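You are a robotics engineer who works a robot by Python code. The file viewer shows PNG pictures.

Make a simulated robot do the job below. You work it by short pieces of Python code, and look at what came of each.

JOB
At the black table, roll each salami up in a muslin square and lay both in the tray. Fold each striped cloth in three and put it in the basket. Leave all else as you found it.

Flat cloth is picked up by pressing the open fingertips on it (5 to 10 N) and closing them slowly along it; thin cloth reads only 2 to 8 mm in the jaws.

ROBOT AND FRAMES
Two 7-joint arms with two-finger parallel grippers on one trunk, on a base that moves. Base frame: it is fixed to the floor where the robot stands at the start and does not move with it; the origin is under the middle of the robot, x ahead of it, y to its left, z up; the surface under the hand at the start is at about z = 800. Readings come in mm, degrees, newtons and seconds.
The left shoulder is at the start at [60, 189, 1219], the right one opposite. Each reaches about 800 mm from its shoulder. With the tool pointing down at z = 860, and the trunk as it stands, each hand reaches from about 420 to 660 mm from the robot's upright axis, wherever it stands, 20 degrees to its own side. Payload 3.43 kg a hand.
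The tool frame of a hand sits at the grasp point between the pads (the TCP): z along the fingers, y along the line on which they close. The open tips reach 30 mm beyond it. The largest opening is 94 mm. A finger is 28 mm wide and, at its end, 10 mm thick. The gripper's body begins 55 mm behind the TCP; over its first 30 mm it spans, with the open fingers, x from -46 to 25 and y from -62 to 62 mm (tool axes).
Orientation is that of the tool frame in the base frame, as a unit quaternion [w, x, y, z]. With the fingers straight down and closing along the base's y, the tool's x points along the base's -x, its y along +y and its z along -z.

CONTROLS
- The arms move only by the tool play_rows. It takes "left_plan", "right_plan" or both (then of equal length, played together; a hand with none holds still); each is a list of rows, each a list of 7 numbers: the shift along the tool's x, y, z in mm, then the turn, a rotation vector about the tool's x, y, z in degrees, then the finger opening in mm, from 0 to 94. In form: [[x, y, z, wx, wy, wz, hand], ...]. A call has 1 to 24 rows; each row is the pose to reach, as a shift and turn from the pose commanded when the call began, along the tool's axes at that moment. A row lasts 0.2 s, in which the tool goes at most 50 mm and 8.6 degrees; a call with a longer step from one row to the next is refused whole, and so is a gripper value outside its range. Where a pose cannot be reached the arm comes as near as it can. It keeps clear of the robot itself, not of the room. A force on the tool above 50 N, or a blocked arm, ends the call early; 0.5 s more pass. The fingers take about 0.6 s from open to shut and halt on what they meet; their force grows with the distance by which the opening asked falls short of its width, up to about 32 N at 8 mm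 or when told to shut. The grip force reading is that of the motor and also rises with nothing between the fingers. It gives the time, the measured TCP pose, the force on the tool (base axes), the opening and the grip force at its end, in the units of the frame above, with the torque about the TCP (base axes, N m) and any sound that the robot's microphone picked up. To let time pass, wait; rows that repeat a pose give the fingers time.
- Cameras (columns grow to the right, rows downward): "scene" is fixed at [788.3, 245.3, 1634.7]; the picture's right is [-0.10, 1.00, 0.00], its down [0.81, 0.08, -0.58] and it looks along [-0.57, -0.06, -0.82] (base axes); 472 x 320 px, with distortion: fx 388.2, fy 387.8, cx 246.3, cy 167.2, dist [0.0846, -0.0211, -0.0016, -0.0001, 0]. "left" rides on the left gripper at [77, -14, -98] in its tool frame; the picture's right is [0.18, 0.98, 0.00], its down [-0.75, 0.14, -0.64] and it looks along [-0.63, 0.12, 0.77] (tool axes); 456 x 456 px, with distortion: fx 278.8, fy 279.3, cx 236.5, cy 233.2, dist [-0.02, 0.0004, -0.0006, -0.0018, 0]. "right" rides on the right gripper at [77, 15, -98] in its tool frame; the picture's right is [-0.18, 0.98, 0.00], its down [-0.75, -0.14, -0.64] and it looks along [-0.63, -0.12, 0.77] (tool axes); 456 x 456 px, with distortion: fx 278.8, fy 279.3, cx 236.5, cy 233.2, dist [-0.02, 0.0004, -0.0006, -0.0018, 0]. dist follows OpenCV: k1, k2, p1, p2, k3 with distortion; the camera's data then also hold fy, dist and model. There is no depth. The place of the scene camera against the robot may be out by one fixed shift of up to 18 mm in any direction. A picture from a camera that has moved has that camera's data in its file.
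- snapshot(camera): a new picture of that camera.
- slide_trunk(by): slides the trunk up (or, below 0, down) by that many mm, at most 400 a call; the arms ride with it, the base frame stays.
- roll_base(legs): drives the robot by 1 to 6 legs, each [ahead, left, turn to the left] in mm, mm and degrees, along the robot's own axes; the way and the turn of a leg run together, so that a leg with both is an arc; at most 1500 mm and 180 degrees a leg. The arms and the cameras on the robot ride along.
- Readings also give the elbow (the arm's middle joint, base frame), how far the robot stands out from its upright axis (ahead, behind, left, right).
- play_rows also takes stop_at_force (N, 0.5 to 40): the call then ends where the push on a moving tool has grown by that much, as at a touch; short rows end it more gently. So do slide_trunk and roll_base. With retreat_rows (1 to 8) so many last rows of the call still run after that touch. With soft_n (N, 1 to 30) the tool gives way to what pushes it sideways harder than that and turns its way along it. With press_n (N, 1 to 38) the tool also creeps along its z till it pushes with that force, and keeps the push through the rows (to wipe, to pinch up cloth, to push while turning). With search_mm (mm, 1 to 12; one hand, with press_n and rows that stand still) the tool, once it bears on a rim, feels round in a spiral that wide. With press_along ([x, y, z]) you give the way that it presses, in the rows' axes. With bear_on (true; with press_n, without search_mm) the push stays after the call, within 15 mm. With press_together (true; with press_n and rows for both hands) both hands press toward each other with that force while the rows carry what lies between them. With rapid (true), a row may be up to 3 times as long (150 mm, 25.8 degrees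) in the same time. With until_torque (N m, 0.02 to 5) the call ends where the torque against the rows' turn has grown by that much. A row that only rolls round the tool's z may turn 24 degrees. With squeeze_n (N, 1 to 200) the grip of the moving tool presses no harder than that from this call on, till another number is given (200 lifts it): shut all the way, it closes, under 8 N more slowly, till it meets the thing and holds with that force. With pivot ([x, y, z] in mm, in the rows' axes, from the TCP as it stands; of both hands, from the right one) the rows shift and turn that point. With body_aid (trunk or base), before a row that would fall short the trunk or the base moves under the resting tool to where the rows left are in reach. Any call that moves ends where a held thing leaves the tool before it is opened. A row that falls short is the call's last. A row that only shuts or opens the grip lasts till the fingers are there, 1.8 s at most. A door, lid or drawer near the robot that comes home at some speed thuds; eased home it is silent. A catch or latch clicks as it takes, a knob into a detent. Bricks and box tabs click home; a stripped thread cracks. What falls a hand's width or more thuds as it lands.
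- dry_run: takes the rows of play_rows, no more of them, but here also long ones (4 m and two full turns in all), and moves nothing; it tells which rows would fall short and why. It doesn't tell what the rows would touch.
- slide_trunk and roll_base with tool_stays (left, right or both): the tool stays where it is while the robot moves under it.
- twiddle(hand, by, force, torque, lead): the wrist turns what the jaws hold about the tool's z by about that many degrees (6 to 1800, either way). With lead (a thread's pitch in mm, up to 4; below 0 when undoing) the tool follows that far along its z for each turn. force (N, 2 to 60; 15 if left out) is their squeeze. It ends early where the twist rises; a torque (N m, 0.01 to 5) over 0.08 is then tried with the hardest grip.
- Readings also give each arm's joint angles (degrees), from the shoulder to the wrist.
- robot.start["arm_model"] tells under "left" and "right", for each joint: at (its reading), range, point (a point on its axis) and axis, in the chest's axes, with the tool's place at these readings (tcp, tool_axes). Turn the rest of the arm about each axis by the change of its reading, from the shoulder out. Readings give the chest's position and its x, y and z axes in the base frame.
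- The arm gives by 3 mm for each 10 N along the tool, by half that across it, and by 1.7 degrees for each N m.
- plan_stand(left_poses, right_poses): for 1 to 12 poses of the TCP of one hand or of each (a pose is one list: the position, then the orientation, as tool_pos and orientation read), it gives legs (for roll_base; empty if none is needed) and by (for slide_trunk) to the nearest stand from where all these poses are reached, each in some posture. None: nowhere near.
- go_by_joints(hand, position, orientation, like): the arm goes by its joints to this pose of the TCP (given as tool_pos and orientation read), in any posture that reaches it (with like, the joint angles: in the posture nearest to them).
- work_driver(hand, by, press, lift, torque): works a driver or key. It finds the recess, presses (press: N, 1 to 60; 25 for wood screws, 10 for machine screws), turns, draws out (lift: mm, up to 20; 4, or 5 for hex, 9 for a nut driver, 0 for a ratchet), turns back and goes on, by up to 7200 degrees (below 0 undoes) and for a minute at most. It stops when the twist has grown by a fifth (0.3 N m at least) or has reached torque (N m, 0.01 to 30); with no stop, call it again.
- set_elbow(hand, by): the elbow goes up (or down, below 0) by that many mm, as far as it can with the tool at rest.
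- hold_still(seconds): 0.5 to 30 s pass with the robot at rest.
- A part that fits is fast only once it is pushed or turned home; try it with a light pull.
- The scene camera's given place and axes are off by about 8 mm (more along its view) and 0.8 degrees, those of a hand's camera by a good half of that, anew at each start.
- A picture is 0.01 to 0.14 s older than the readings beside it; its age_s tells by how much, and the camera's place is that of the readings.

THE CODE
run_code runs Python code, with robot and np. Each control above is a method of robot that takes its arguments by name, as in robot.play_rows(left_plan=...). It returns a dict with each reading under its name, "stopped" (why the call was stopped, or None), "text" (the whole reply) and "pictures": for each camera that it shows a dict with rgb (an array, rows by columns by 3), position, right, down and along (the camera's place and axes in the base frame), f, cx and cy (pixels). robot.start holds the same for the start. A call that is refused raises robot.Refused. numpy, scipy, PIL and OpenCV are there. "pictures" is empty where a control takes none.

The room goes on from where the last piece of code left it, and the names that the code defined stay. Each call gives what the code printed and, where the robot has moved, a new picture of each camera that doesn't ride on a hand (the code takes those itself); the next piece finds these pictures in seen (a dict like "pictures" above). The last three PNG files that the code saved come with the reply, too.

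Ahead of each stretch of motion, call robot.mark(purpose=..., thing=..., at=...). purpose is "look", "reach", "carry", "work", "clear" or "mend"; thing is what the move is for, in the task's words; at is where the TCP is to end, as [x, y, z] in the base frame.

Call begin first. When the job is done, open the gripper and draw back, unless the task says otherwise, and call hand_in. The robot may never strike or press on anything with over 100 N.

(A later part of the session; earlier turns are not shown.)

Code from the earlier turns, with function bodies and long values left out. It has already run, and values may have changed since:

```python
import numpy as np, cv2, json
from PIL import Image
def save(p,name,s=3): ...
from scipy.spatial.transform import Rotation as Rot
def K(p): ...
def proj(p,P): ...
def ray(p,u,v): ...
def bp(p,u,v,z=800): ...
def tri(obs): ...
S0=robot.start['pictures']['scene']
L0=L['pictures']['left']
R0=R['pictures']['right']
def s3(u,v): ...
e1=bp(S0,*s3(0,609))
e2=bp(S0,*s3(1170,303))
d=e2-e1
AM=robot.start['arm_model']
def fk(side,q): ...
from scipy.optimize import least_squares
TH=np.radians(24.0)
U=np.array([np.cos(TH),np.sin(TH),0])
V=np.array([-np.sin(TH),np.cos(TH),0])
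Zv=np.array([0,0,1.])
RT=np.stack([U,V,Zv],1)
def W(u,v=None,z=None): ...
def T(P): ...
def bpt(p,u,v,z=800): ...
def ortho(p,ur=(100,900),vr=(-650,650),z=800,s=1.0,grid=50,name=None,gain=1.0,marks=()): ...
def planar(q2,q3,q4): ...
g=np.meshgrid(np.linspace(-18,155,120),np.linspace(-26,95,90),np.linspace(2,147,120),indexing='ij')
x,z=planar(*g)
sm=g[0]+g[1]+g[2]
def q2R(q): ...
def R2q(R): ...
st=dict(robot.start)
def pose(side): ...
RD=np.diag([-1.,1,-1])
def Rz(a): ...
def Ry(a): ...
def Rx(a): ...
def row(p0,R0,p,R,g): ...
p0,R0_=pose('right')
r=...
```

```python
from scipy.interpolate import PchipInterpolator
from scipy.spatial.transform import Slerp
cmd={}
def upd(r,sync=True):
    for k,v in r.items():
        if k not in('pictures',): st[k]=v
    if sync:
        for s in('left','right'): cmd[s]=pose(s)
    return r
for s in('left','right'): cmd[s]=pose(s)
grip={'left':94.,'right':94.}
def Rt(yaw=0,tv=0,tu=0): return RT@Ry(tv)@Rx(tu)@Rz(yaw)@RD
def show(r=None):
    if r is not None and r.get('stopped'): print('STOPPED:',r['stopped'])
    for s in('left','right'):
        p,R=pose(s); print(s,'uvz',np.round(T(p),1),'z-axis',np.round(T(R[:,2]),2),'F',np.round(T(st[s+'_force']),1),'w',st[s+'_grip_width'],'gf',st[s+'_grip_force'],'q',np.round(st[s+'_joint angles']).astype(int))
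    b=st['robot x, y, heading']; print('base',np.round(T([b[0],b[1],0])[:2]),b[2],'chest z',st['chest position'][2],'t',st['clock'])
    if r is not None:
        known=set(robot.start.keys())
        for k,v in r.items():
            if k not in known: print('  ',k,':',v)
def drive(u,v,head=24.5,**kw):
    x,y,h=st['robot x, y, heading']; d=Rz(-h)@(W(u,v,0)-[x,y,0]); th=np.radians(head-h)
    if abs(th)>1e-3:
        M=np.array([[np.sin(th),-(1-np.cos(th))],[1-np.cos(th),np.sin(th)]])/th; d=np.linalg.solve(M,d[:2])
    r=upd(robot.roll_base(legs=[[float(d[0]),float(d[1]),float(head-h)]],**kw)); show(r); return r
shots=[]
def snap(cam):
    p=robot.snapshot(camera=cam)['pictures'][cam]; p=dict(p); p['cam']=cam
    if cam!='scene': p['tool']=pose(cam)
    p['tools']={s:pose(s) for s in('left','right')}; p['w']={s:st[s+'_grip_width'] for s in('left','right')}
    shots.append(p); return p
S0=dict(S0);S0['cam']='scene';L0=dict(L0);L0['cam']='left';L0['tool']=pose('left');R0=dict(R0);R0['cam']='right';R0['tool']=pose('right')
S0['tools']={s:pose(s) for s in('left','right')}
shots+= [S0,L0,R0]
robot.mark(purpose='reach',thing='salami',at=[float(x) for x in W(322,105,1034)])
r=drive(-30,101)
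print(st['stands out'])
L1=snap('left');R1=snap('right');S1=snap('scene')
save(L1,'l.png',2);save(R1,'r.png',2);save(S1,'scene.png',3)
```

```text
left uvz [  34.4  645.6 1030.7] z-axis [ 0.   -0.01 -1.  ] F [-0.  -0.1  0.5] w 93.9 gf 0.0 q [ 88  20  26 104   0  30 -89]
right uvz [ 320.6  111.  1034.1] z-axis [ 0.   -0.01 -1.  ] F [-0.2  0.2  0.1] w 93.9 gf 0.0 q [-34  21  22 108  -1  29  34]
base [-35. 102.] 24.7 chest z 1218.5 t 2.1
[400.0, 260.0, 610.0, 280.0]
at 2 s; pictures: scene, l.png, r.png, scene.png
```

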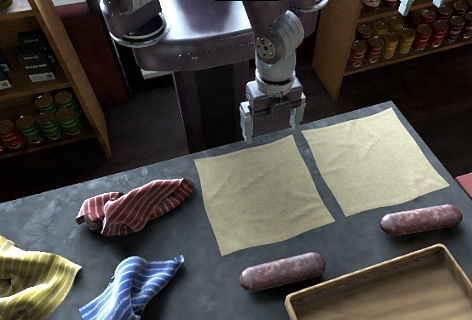

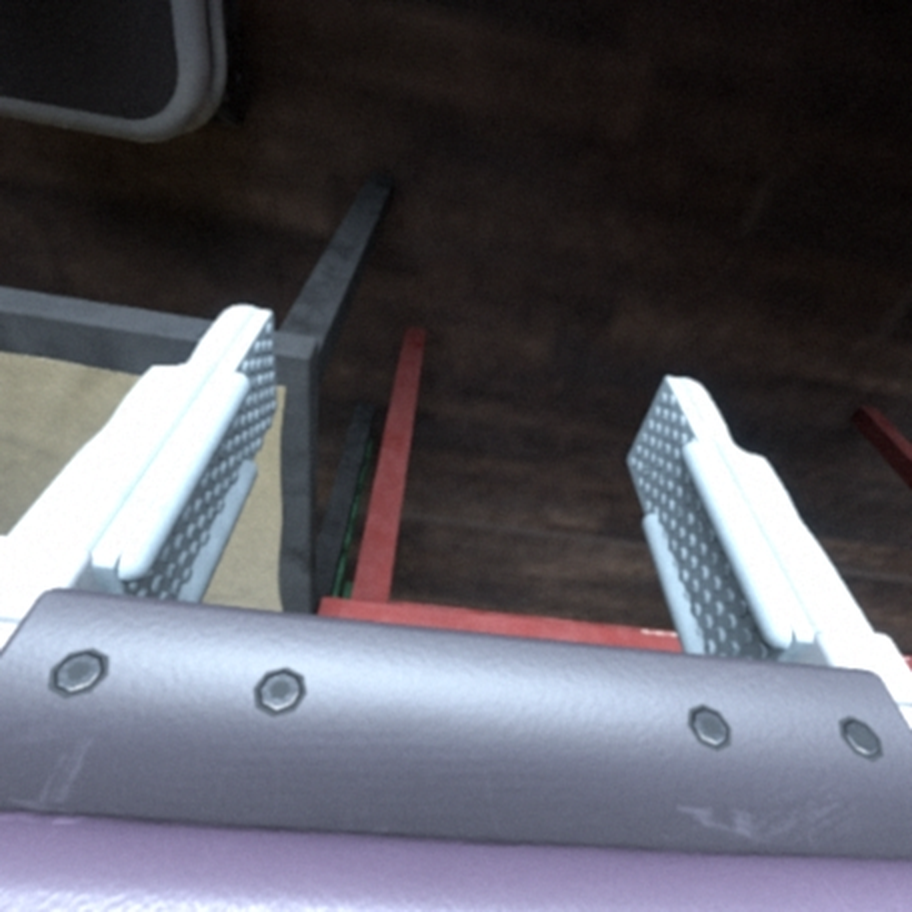

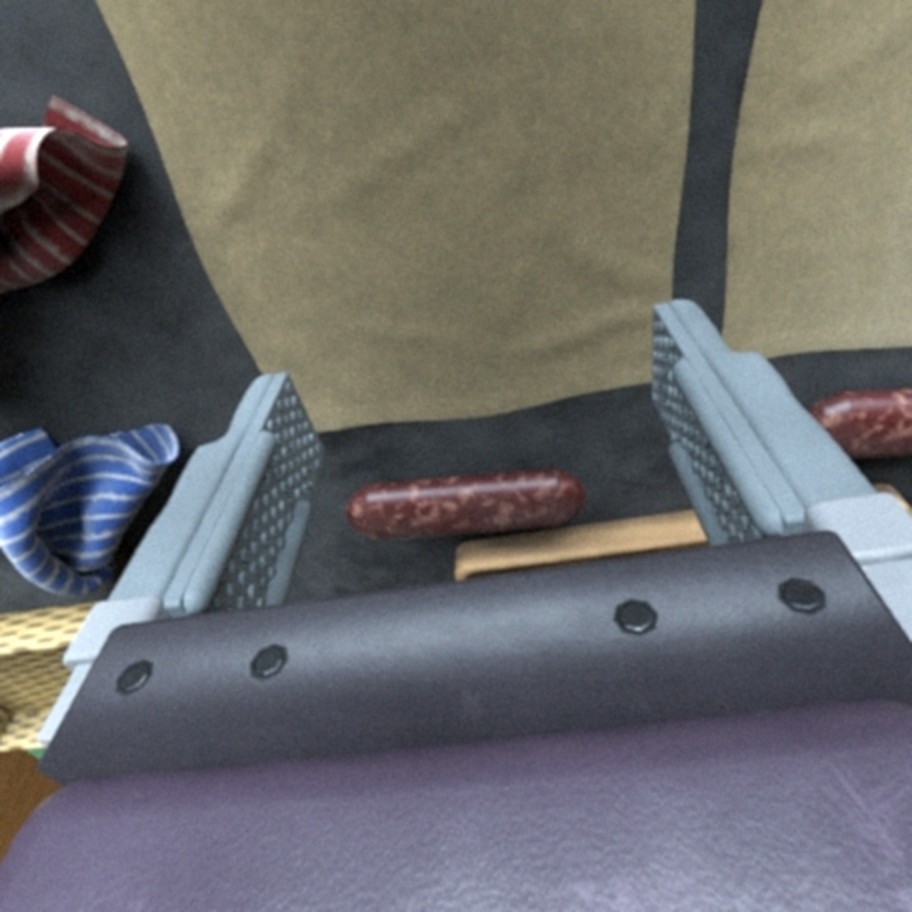

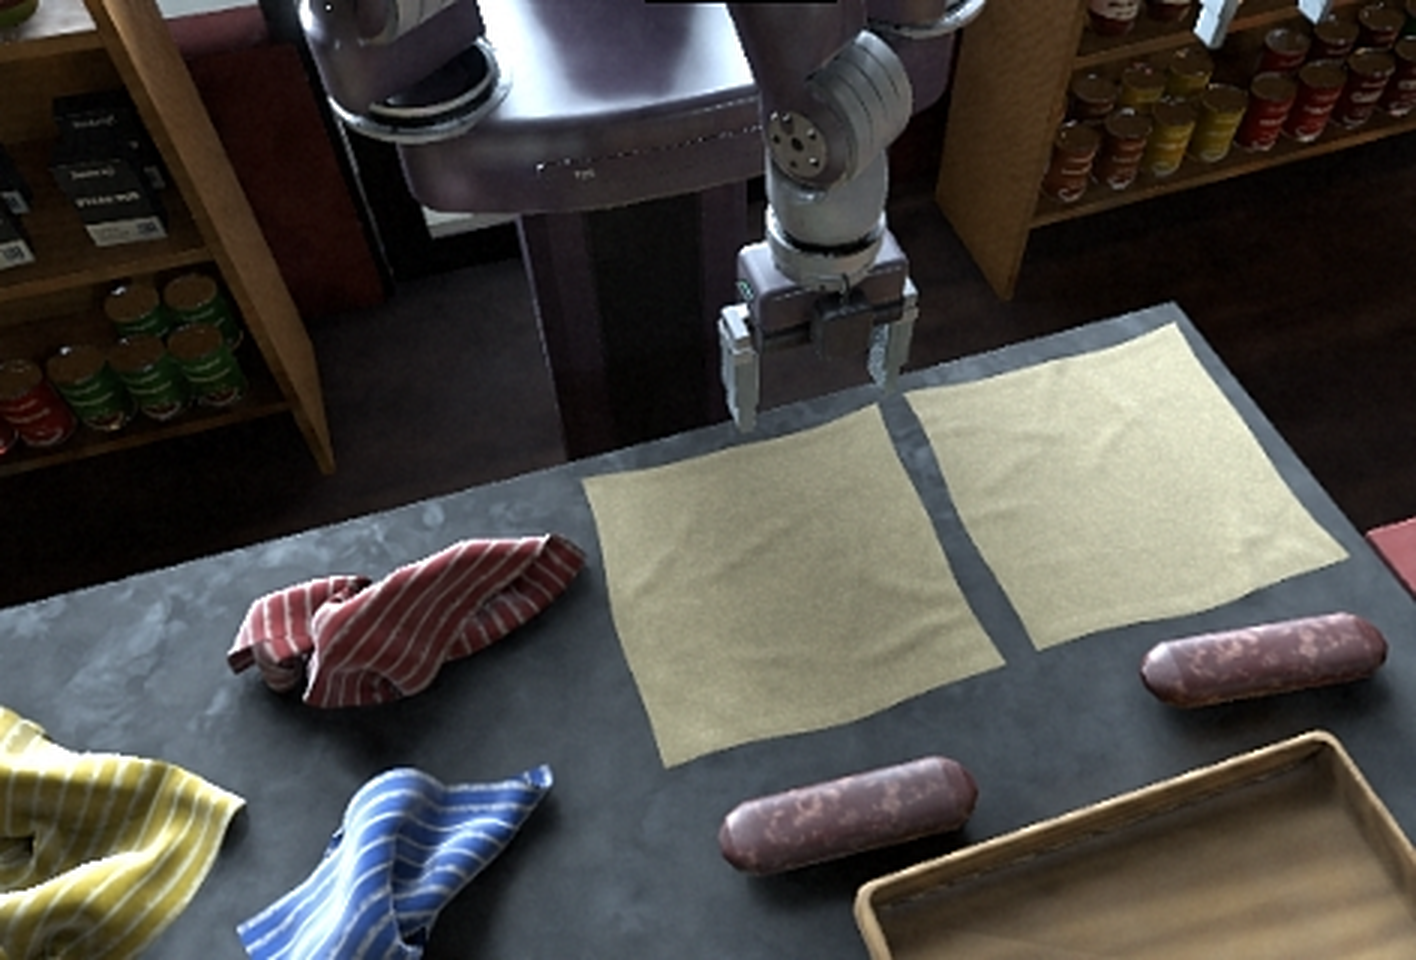

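```python
def s2(u,v): return (u/2-.25,v/2-.25)
print('leg',bpt(L1,*s2(385,180),0),'base corner',[np.round(bpt(L1,*s2(*q),z)) for z in(150,300) for q in((140,143),(228,70))])
print('red leg',bpt(L1,*s2(415,328),0),'far leg',bpt(L1,*s2(368,408),0))
cal={'scene':np.zeros(6),'left':np.zeros(6),'right':np.zeros(6)}
def fix(p,c=None):
    c=(cal if c is None else c)[p['cam']]
    A=np.stack([p['right'],p['down'],p['along']],1)
    q=dict(p); q['position']=p['position']+A@c[:3]; A2=A@Rot.from_rotvec(c[3:],degrees=True).as_matrix()
    q['right'],q['down'],q['along']=A2.T; return q
pts={ # name:(on_table,[obs])
'Afr':(1,[(S0,*s3(668,769)),(R0,*s2(705,299))]),
'Bfr':(1,[(S0,*s3(1036,651)),(L0,*s2(260,491))]),
'Bfl':(1,[(S0,*s3(1350,556)),(L0,*s2(626,423))]),
'Bnl':(1,[(S0,*s3(1177,322)),(L1,*s2(286,386))]),
'tc':(1,[(S0,*s3(1172,302)),(L1,*s2(317,347))]),
'bluetip':(0,[(S0,*s3(548,765)),(R0,*s2(570,338)),(R1,*s2(165,424))]),
}
tips=[(S0,'right',-1,s3(383,505)),(S0,'right',1,s3(541,517)),(S1,'right',-1,s3(745,431)),(S1,'right',1,s3(886,391)),(S0,'left',-1,s3(1171,269)),(S0,'left',1,s3(1316,275)),(S1,'left',-1,s3(1212,48))]
ZT=[800,5]
def bundle(verbose=True):
    names=list(pts)
    x0=np.concatenate([cal['scene'],cal['left'],cal['right'],[ZT[0]]]+[tri(pts[n][1])[0] for n in names])
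    def f(x):
        c={'scene':x[:6],'left':x[6:12],'right':x[12:18]}; zt=x[18]; r=[]
        r+=list(x[:3]/12)+list(x[3:6]/.6)+list(x[6:9]/3)+list(x[9:12]/.4)+list(x[12:15]/3)+list(x[15:18]/.4)+[(zt-ZT[0])/ZT[1]]
        for i,n in enumerate(names):
            X=x[19+3*i:22+3*i]
            if pts[n][0]: r.append((X[2]-zt-1)/1.)
            for p,u,v in pts[n][1]: r+=list((proj(fix(p,c),X)-[u,v])/(0.7 if p['cam']=='scene' else 1.8))
        for p,s,sg,uv in tips:
            P,R=p['tools'][s]; w=p.get('w',{s:94})[s]
            r+=list((proj(fix(p,c),P+R@[0,sg*(w/2+5),30])-uv)/2.0)
        return np.array(r)
    o=least_squares(f,x0,loss='soft_l1'); x=o.x
    cal.update(scene=x[:6],left=x[6:12],right=x[12:18])
    if verbose:
        print({k:np.round(v,2) for k,v in cal.items()},'zt',x[18]); print(np.round(f(x)[19:],1))
        for i,n in enumerate(names): print(n,np.round(T(x[19+3*i:22+3*i]),1))
bundle()
ortho(fix(S1),(150,700),(-150,600),z=825,s=1.6,name='o1.png',gain=1.2);ortho(fix(R1),(150,700),(-150,600),z=825,s=1.6,name='o2.png',gain=1.2);ortho(fix(L0),(150,700),(-150,600),z=825,s=1.6,name='o3.png',gain=1.2);
```

```text
leg [236.1947427  509.89982833   0.        ] base corner [array([216., 146., 150.]), array([ 94., 289., 150.]), array([176., 220., 300.]), array([ 73., 342., 300.])]
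red leg [520.48653806 600.2876712    0.        ] far leg [750.52546124 513.4146444    0.        ]
{'scene': array([-8.56, -5.49,  7.15,  0.57, -0.36,  0.28]), 'left': array([ 0.79, -2.26,  0.04,  0.32,  0.17, -0.07]), 'right': array([ 2.07, -0.54, -3.86,  0.14,  0.13,  0.27])} zt 802.8158700983695
[-0.1 -0.6 -0.   1.1 -0.   0.1 -0.1  0.1  0.2 -0.3  0.3 -0.1  0.5  0.2
 -0.6  0.3 -0.5  0.5  0.8 -0.1 -0.6  0.6 -1.5 -1.2  0.4  0.3  0.1  0.2
  0.3 -0.7 -0.5  0.8 -0.4  0.5 -0.3  0.2  0.1 -0.3  0.6  0.1 -0.9 -0.3
 -0.6 -0.  -0. ]
Afr [456.6 -50.2 803.7]
Bfr [454.2 256.7 804. ]
Bfl [454.5 539.7 804.1]
Bnl [171.8 546.3 804.2]
tc [141.2 561.4 803.2]
bluetip [ 428.8 -133.   811.2]
at 2 s; pictures: o1.png, o2.png, o3.png
```

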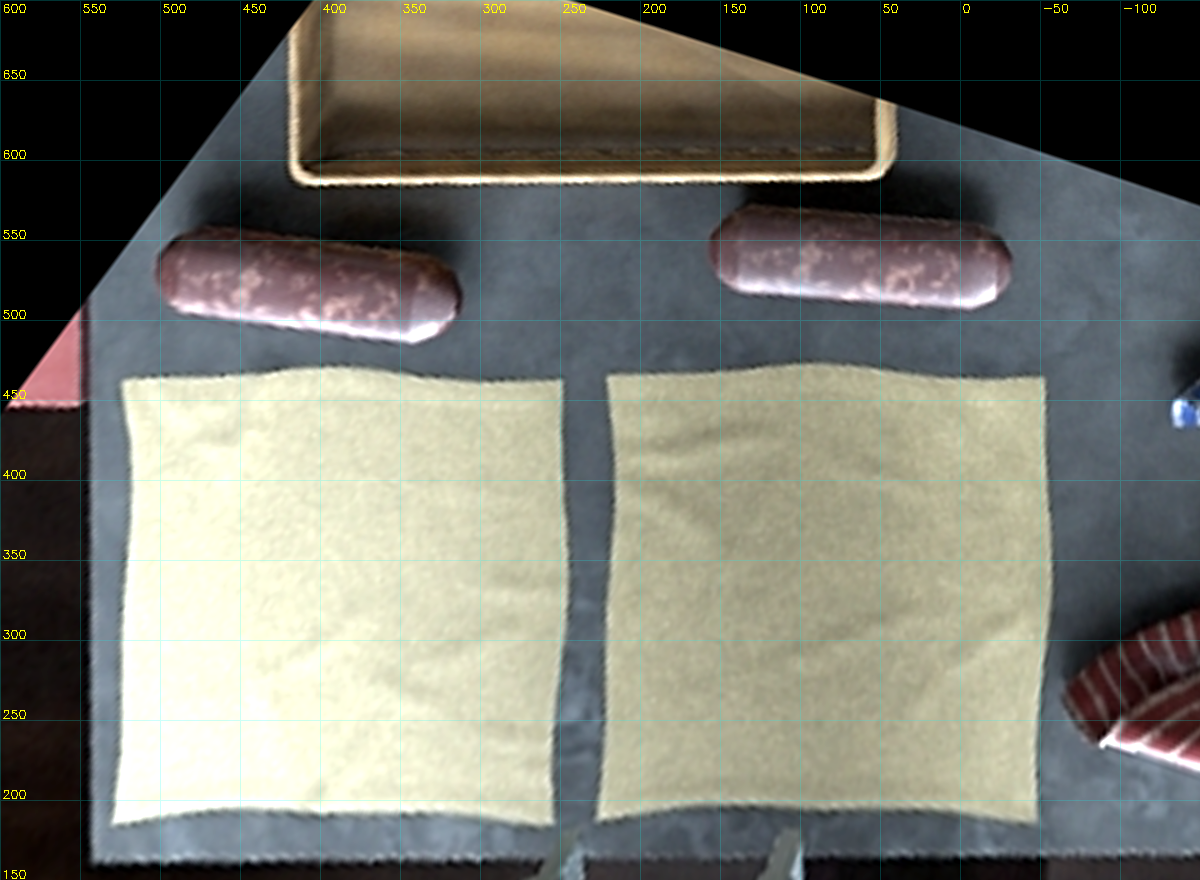

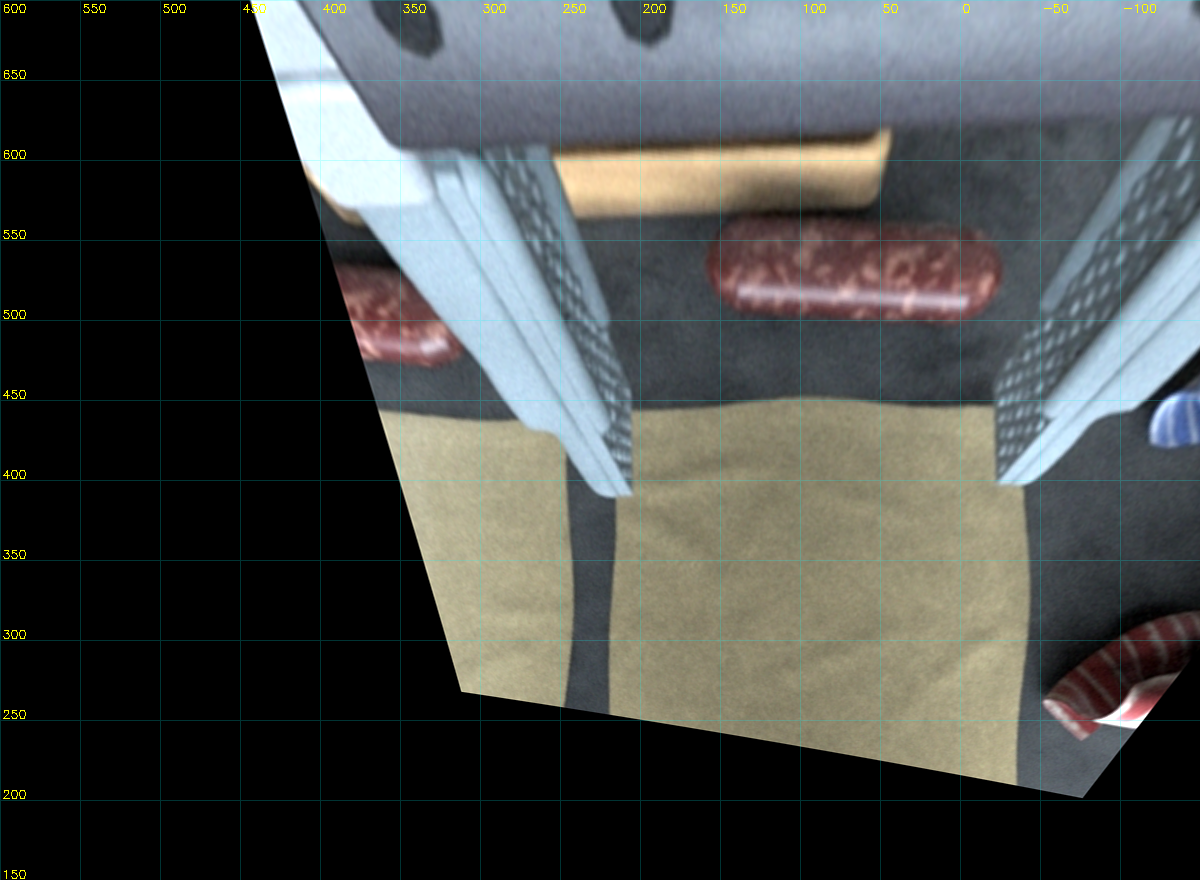

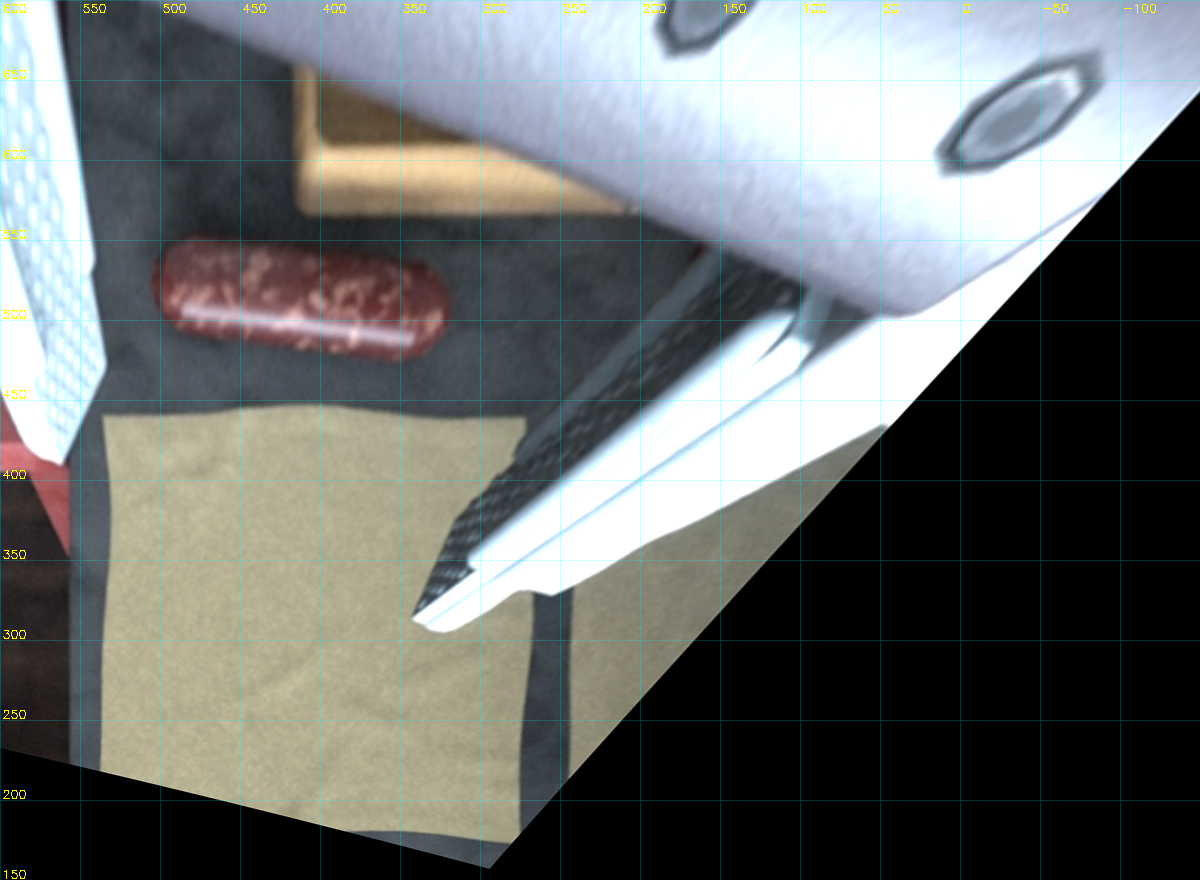

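```python
def crop(p,box,s=8,name=None,gain=1.0):
    a=np.clip(np.asarray(p['rgb']).astype(float)*gain,0,255).astype(np.uint8)
    im=Image.fromarray(a).crop(box); im=im.resize((im.width*s,im.height*s),Image.BICUBIC)
    if name: im.save(name)
    return im
def avg(cam,n=6):
    ps=[robot.snapshot(camera=cam)['pictures'][cam] for _ in range(n)]
    p=snap(cam); p['rgb']=np.mean([np.asarray(q['rgb'],float) for q in ps+[p]],0).round().astype(np.uint8); return p
S1=avg('scene');R1=avg('right')
crop(S1,(230,190,472,320),5,'a.png',1.3);crop(R1,(160,215,310,295),8,'b.png',1.5);crop(L0,(165,230,315,320),8,'c.png',1.5)
print(st['clock'], robot.snapshot(camera='scene')['text'])
```

```text
2.1 taken
at 2 s; pictures: a.png, b.png, c.png
```

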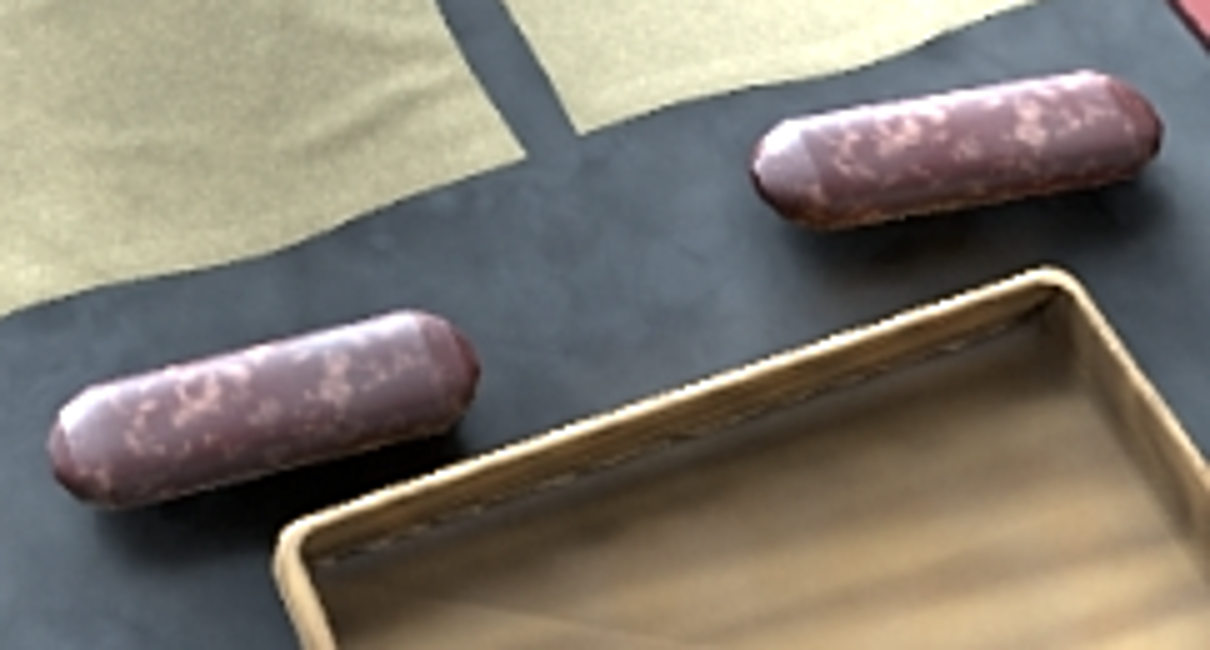

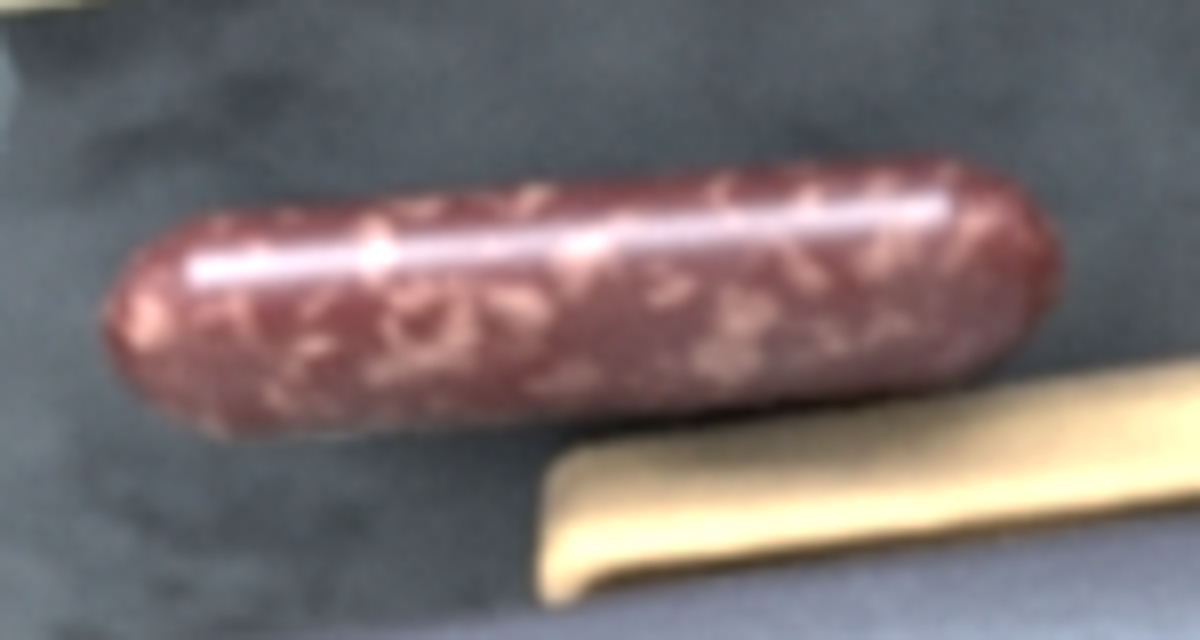

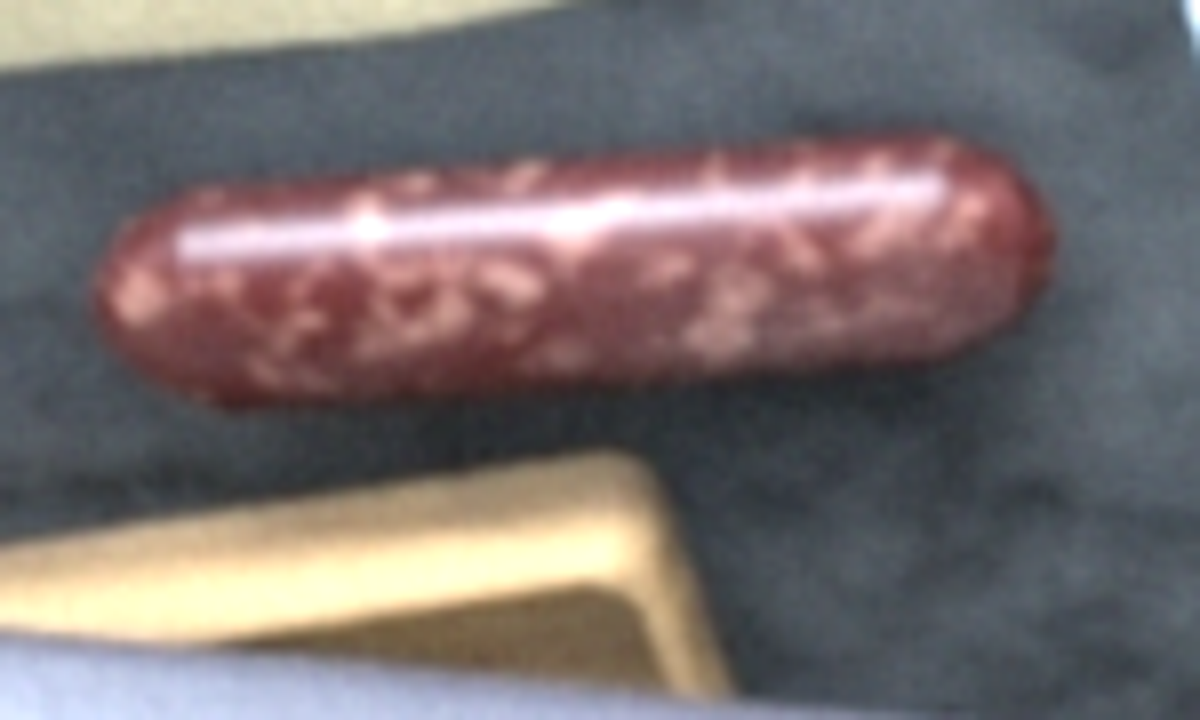

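```python
def plan(ways,speed=200,wspeed=38,ramp=2,n=None):
    """ways: {side:[(uvz,R,g),...]} same number of waypoints; returns {side:[(p,R,g)]} sampled each 0.2 s"""
    K_={}
    for s,w in ways.items():
        P=[cmd[s][0]];Rs=[cmd[s][1]];G=[grip[s]]
        for p,R,g in w:
            P.append(P[-1] if p is None else W(np.array(p,float)));Rs.append(Rs[-1] if R is None else R);G.append(G[-1] if g is None else g)
        K_[s]=(np.array(P),Rot.from_matrix(np.array(Rs)),np.array(G,float))
    dur=np.max([np.maximum(np.linalg.norm(np.diff(P,axis=0),axis=1)/speed,np.degrees((Rs[:-1].inv()*Rs[1:]).magnitude())/wspeed) for P,Rs,G in K_.values()],0)
    dur=np.maximum(dur,0.05); t=np.concatenate([[0],np.cumsum(dur)])
    N=n or max(1,int(np.ceil(t[-1]/0.2))+ (ramp if t[-1]>0.3 else 0))
    while True:
        k=np.arange(N)+.5; vel=np.minimum(1,np.minimum(k,N-k)/max(ramp,1e-6)+(0.1 if ramp else 1)); tt=np.cumsum(vel); tt=np.minimum(tt/tt[-1]*t[-1],t[-1])
        out={};ok=True
        for s,(P,Rs,G) in K_.items():
            pp=PchipInterpolator(t,P)(tt); rr=Slerp(t,Rs)(tt); gg=np.interp(tt,t,G)
            out[s]=[(pp[i],rr[i].as_matrix(),gg[i]) for i in range(N)]
            ap=np.vstack([P[:1],pp]); ar=Rot.concatenate([Rs[0],rr])
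            if np.linalg.norm(np.diff(ap,axis=0),axis=1).max()>49 or np.degrees((ar[:-1].inv()*ar[1:]).magnitude()).max()>8.3: ok=False
        if ok: return out
        N+=1
def torows(tr,a=0,b=None,base=None):
    return {s+'_plan':[row(*(base or cmd)[s],p,R,g) for p,R,g in w[a:b]] for s,w in tr.items()}
def dry(tr):
    N=len(next(iter(tr.values()))); idx=np.unique(np.linspace(0,N-1,min(N,24)).round().astype(int))
    r=robot.dry_run(**torows({s:[w[i] for i in idx] for s,w in tr.items()})); return r['text']
def run(tr,quiet=False,**kw):
    N=len(next(iter(tr.values()))); nc=int(np.ceil(N/24)); step=int(np.ceil(N/nc))
    for a in range(0,N,step):
        r=robot.play_rows(**torows(tr,a,a+step),**kw); upd(r,sync=False)
        for s,w in tr.items():
            p,R,g=w[min(a+step,N)-1]; grip[s]=float(g)
            pm,Rm=pose(s)
            if r.get('stopped') or 'press_n' in kw or np.linalg.norm(pm-p)>6 : cmd[s]=(pm,Rm)
            else: cmd[s]=(p,R)
        if r.get('stopped'): break
    if not quiet or r.get('stopped'): show(r)
    return r
def move(left=None,right=None,speed=200,wspeed=38,ramp=2,n=None,check=True,hold=0,quiet=False,**kw):
    ways={s:w for s,w in(('left',left),('right',right)) if w}
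    tr=plan(ways,speed,wspeed,ramp,n)
    for s in tr: tr[s]+= [tr[s][-1]]*hold
    if check:
        t=dry(tr)
        if 'short' in t: print('DRY:',t); raise RuntimeError('would fall short')
    return run(tr,quiet,**kw)
def mark(purpose,thing,uvz): robot.mark(purpose=purpose,thing=thing,at=[round(float(x),1) for x in W(np.array(uvz,float))])
def cur(s): return T(cmd[s][0])
tr=plan({'right':[((530,58,940),Rt(87,-6),70)]}); print(len(tr['right']),dry(tr))
mark('reach','salami',(537,58,840))
move(right=[((527,56,935),Rt(87,-6),70)])
R2=avg('right',2);S2=avg('scene',2)
save(R2,'r.png',2);save(S2,'scene.png',3)
```

```text
14 every row is in reach
left uvz [  35.5  645.1 1031.1] z-axis [ 0. -0. -1.] F [0.3 0.3 0.8] w 93.9 gf 0.0 q [ 88  20  26 104   0  30 -89]
right uvz [526.8  54.4 935.2] z-axis [ 0.1  -0.   -0.99] F [-0.2 -0.  -0.2] w 71.0 gf 0.0 q [-16  57  14  69  -3  34 -68]
base [-35. 102.] 24.6 chest z 1218.7 t 6.0
   right joints allow a turn about the tool's z of : [240.0, -100.0]
at 6 s; pictures: scene, r.png, scene.png
```

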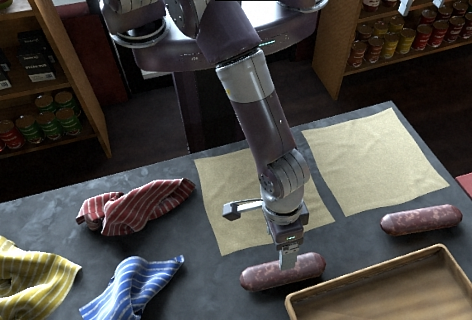

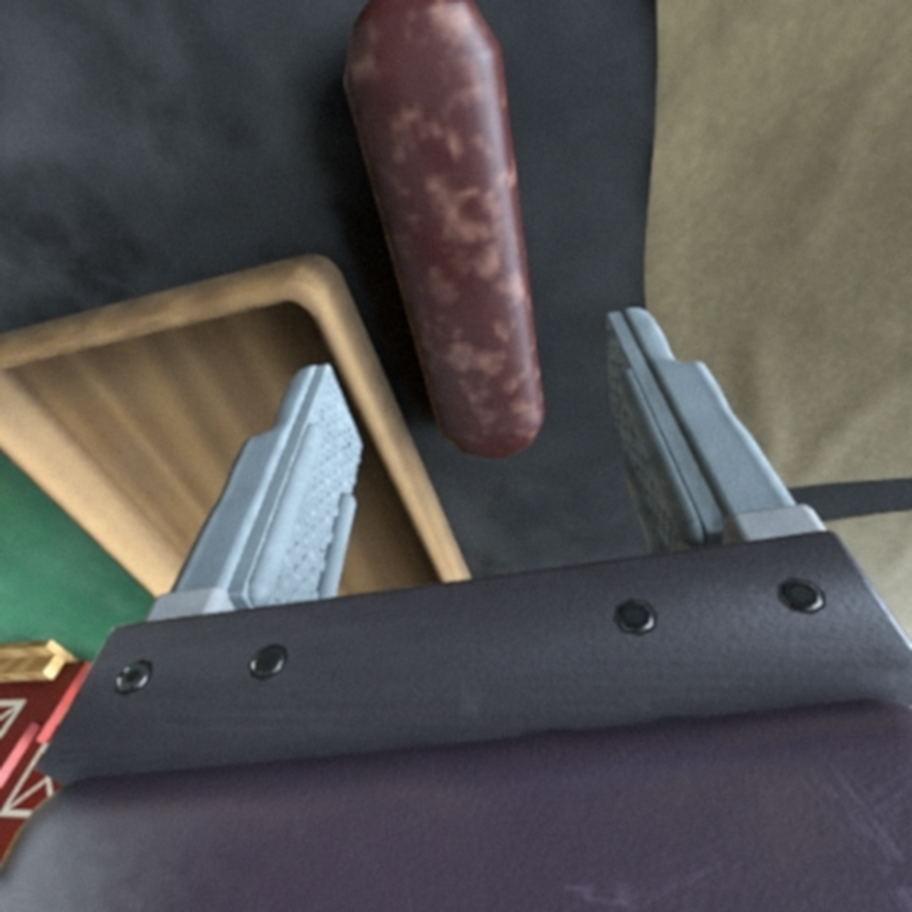

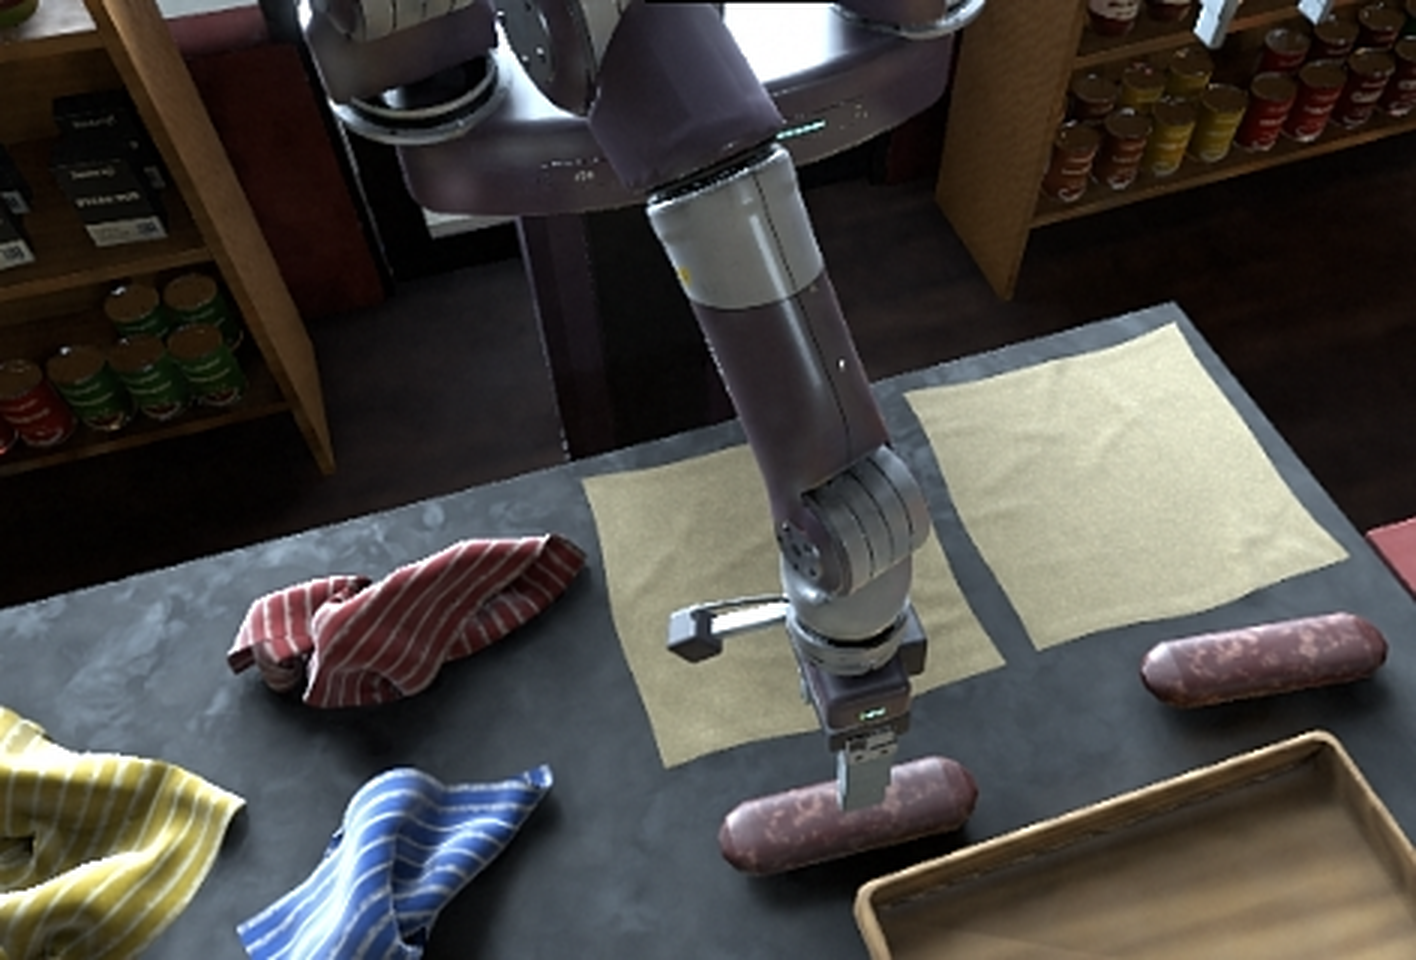

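```python
pts['traycorner']=(0,[(S2,*s3(864,898)),(R2,*s2(316,280)),(R1,*s2(463,570))])
pts['spot']=(0,[(S2,(230+335/5-.4),(190+385/5-.4)),(R2,*s2(478,360)),(R1,160+725/8-.44,215+352/8-.44)])
bundle()
ortho(fix(R2),(400,850),(-100,400),z=820,s=2,name='o2.png',gain=1.3,grid=20);
ortho(fix(S2),(400,850),(-100,400),z=820,s=2,name='o1.png',gain=1.3,grid=20);
ortho(fix(R1),(400,850),(-100,400),z=820,s=2,name='o3.png',gain=1.3,grid=20);
for q in [(0,350),(0,370),(0,452),(150,598),(316,280),(455,575)]: print(q,np.round(bpt(fix(R2),*s2(*q),845)))
```

```text
{'scene': array([-10.36,  -5.22,   0.77,   0.52,  -0.42,   0.49]), 'left': array([ 0.38, -1.7 ,  0.14,  0.24,  0.1 , -0.05]), 'right': array([-0.33,  1.89, -1.34,  0.22, -0.16,  0.32])} zt 801.7969623794655
[-0.1 -0.8  0.1  1.4 -0.2  0.1 -0.1  0.1  0.2 -0.3  0.2 -0.1  0.3  0.1
 -0.4  0.4 -0.5  0.6  0.9 -0.2 -0.6  0.6 -1.4 -1.2  0.4  0.3  0.2  0.4
  0.4 -0.9 -0.9 -0.3  0.1 -0.1  0.9 -1.1 -1.1 -0.1  0.1  0.1  0.2 -0.
 -0.1  2.  -0.4  1.5 -0.4  0.8 -0.1  0.   0.4  0.1 -1.2 -0.4 -0.9 -0.2
 -0.1]
Afr [457.4 -54.8 802.7]
Bfr [456.1 254.2 802.9]
Bfl [457.2 538.5 803. ]
Bnl [173.6 545.3 803.2]
tc [143.  560.5 802.2]
bluetip [ 429.4 -137.9  810.9]
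traycorner [599.8  45.5 827. ]
spot [543.9  88.8 831.4]
(0, 350) [739.  37. 845.]
(0, 370) [747.  46. 845.]
(0, 452) [787.  86. 845.]
(150, 598) [784. 206. 845.]
(316, 280) [590.  39. 845.]
(455, 575) [585. 207. 845.]
at 6 s; pictures: o2.png, o1.png, o3.png
```

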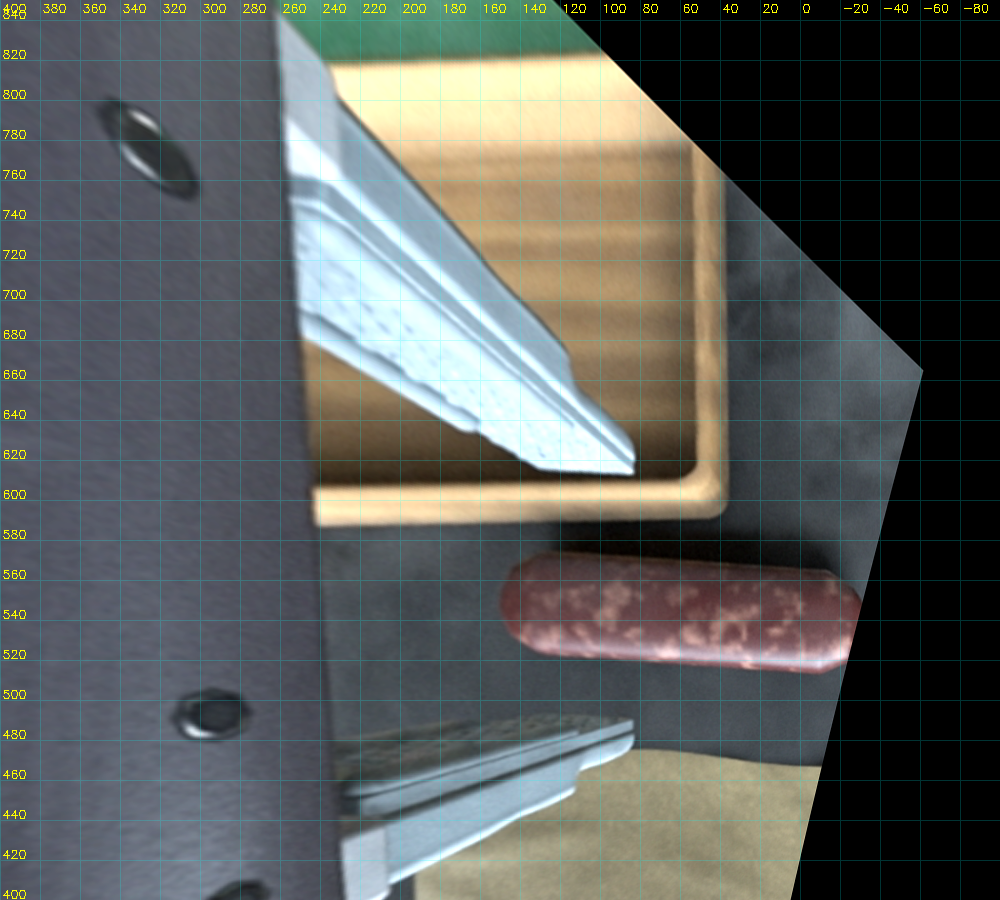

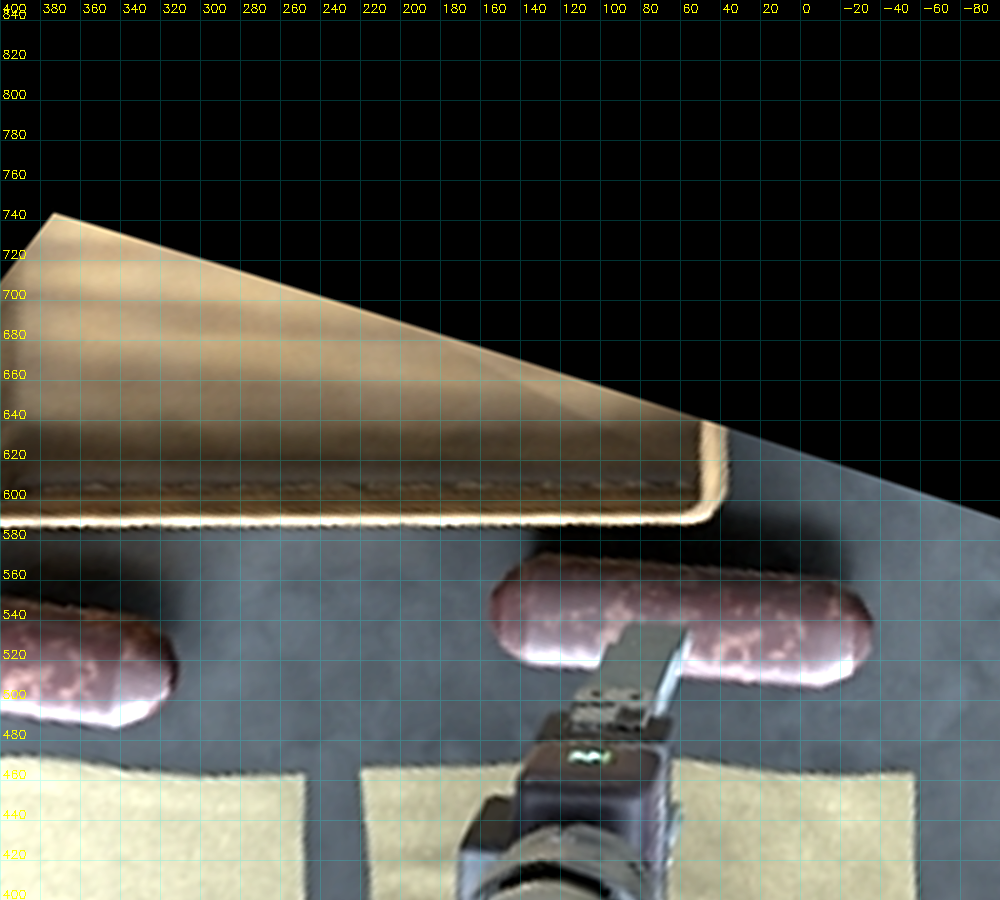

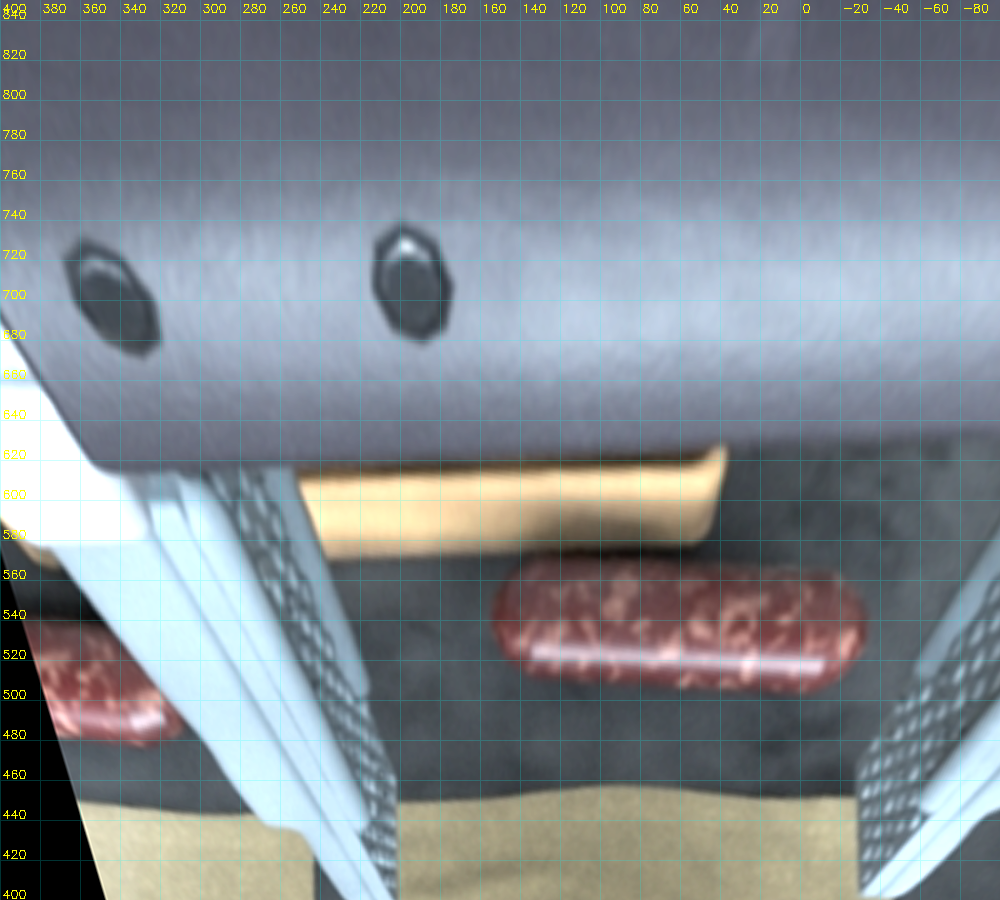

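```python
def fingers(P,R,w,t=10,hw=14):
    out=[]
    for sg in(-1,1):
        out.append(np.array([P+R@[x,sg*y,30] for x,y in((hw,w/2),(hw,w/2+t),(-hw,w/2+t),(-hw,w/2))]))
    return out
def draw(p,polys,name,s=2,gain=1.0,box=None):
    a=np.clip(np.asarray(p['rgb']).astype(float)*gain,0,255).astype(np.uint8)
    im=cv2.resize(a,None,fx=s,fy=s,interpolation=cv2.INTER_CUBIC); q=fix(p)
    for i,pl in enumerate(polys):
        uv=(proj(q,pl)+.5)*s-.5
        cv2.polylines(im,[np.round(uv).astype(np.int32)],True,[(255,255,0),(0,255,0),(255,0,255)][(i//2)%3],1,cv2.LINE_AA)
    if box: im=im[box[1]*s:box[3]*s,box[0]*s:box[2]*s]
    Image.fromarray(im).save(name)
draw(R2,fingers(*pose('right'),71)+fingers(W(539,58,836),Rt(87,-6),64),'r.png',3,1.3,(60,0,400,300))
```

```text
at 6 s; pictures: r.png
```

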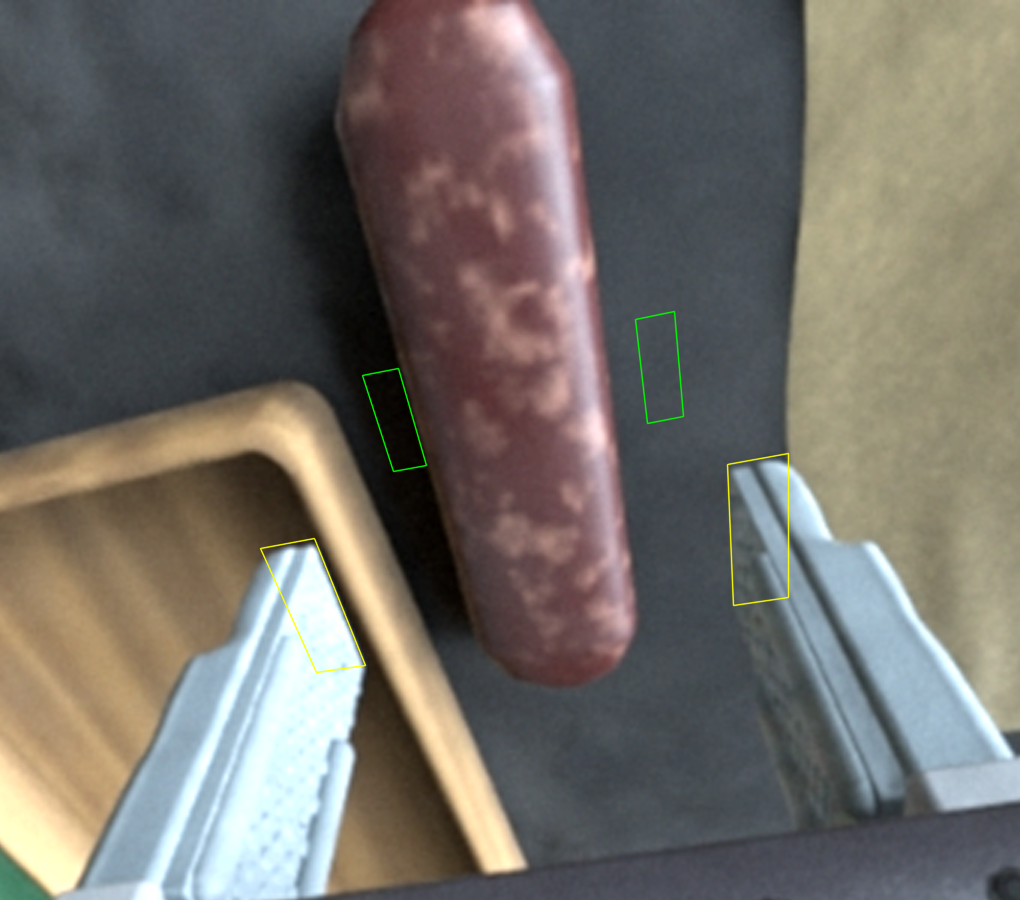

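```python
move(right=[((536,58,875),Rt(87,-5),64)],speed=150,quiet=True)
r=move(right=[((540,58,837),Rt(87,-5),64)],speed=60,ramp=0,stop_at_force=5)
if not r['stopped']:
    r=move(right=[(None,None,0)],n=1,hold=1,squeeze_n=15,check=False)
R3=snap('right');save(R3,'r.png',2)
```

```text
STOPPED: stopped in row 3 (right hand): the force on the tool changed by as much as was asked; the commanded pose now lies on the row's line, as far along as the tool got
left uvz [  35.7  645.2 1031.1] z-axis [ 0. -0. -1.] F [-0.1 -0.1  0.6] w 93.9 gf 0.0 q [ 88  20  26 104   0  30 -89]
right uvz [537.4  56.7 856.6] z-axis [ 0.09 -0.   -1.  ] F [0.1 0.2 0.1] w 65.1 gf 0.1 q [-16  72  12  58  -2  34 -68]
base [-35. 102.] 24.6 chest z 1218.6 t 9.0
   right joints allow a turn about the tool's z of : [240.0, -100.0]
   stopped in row 3 (right hand) : the force on the tool changed by as much as was asked; the commanded pose now lies on the row's line, as far along as the tool got
at 9 s; pictures: scene, r.png
```

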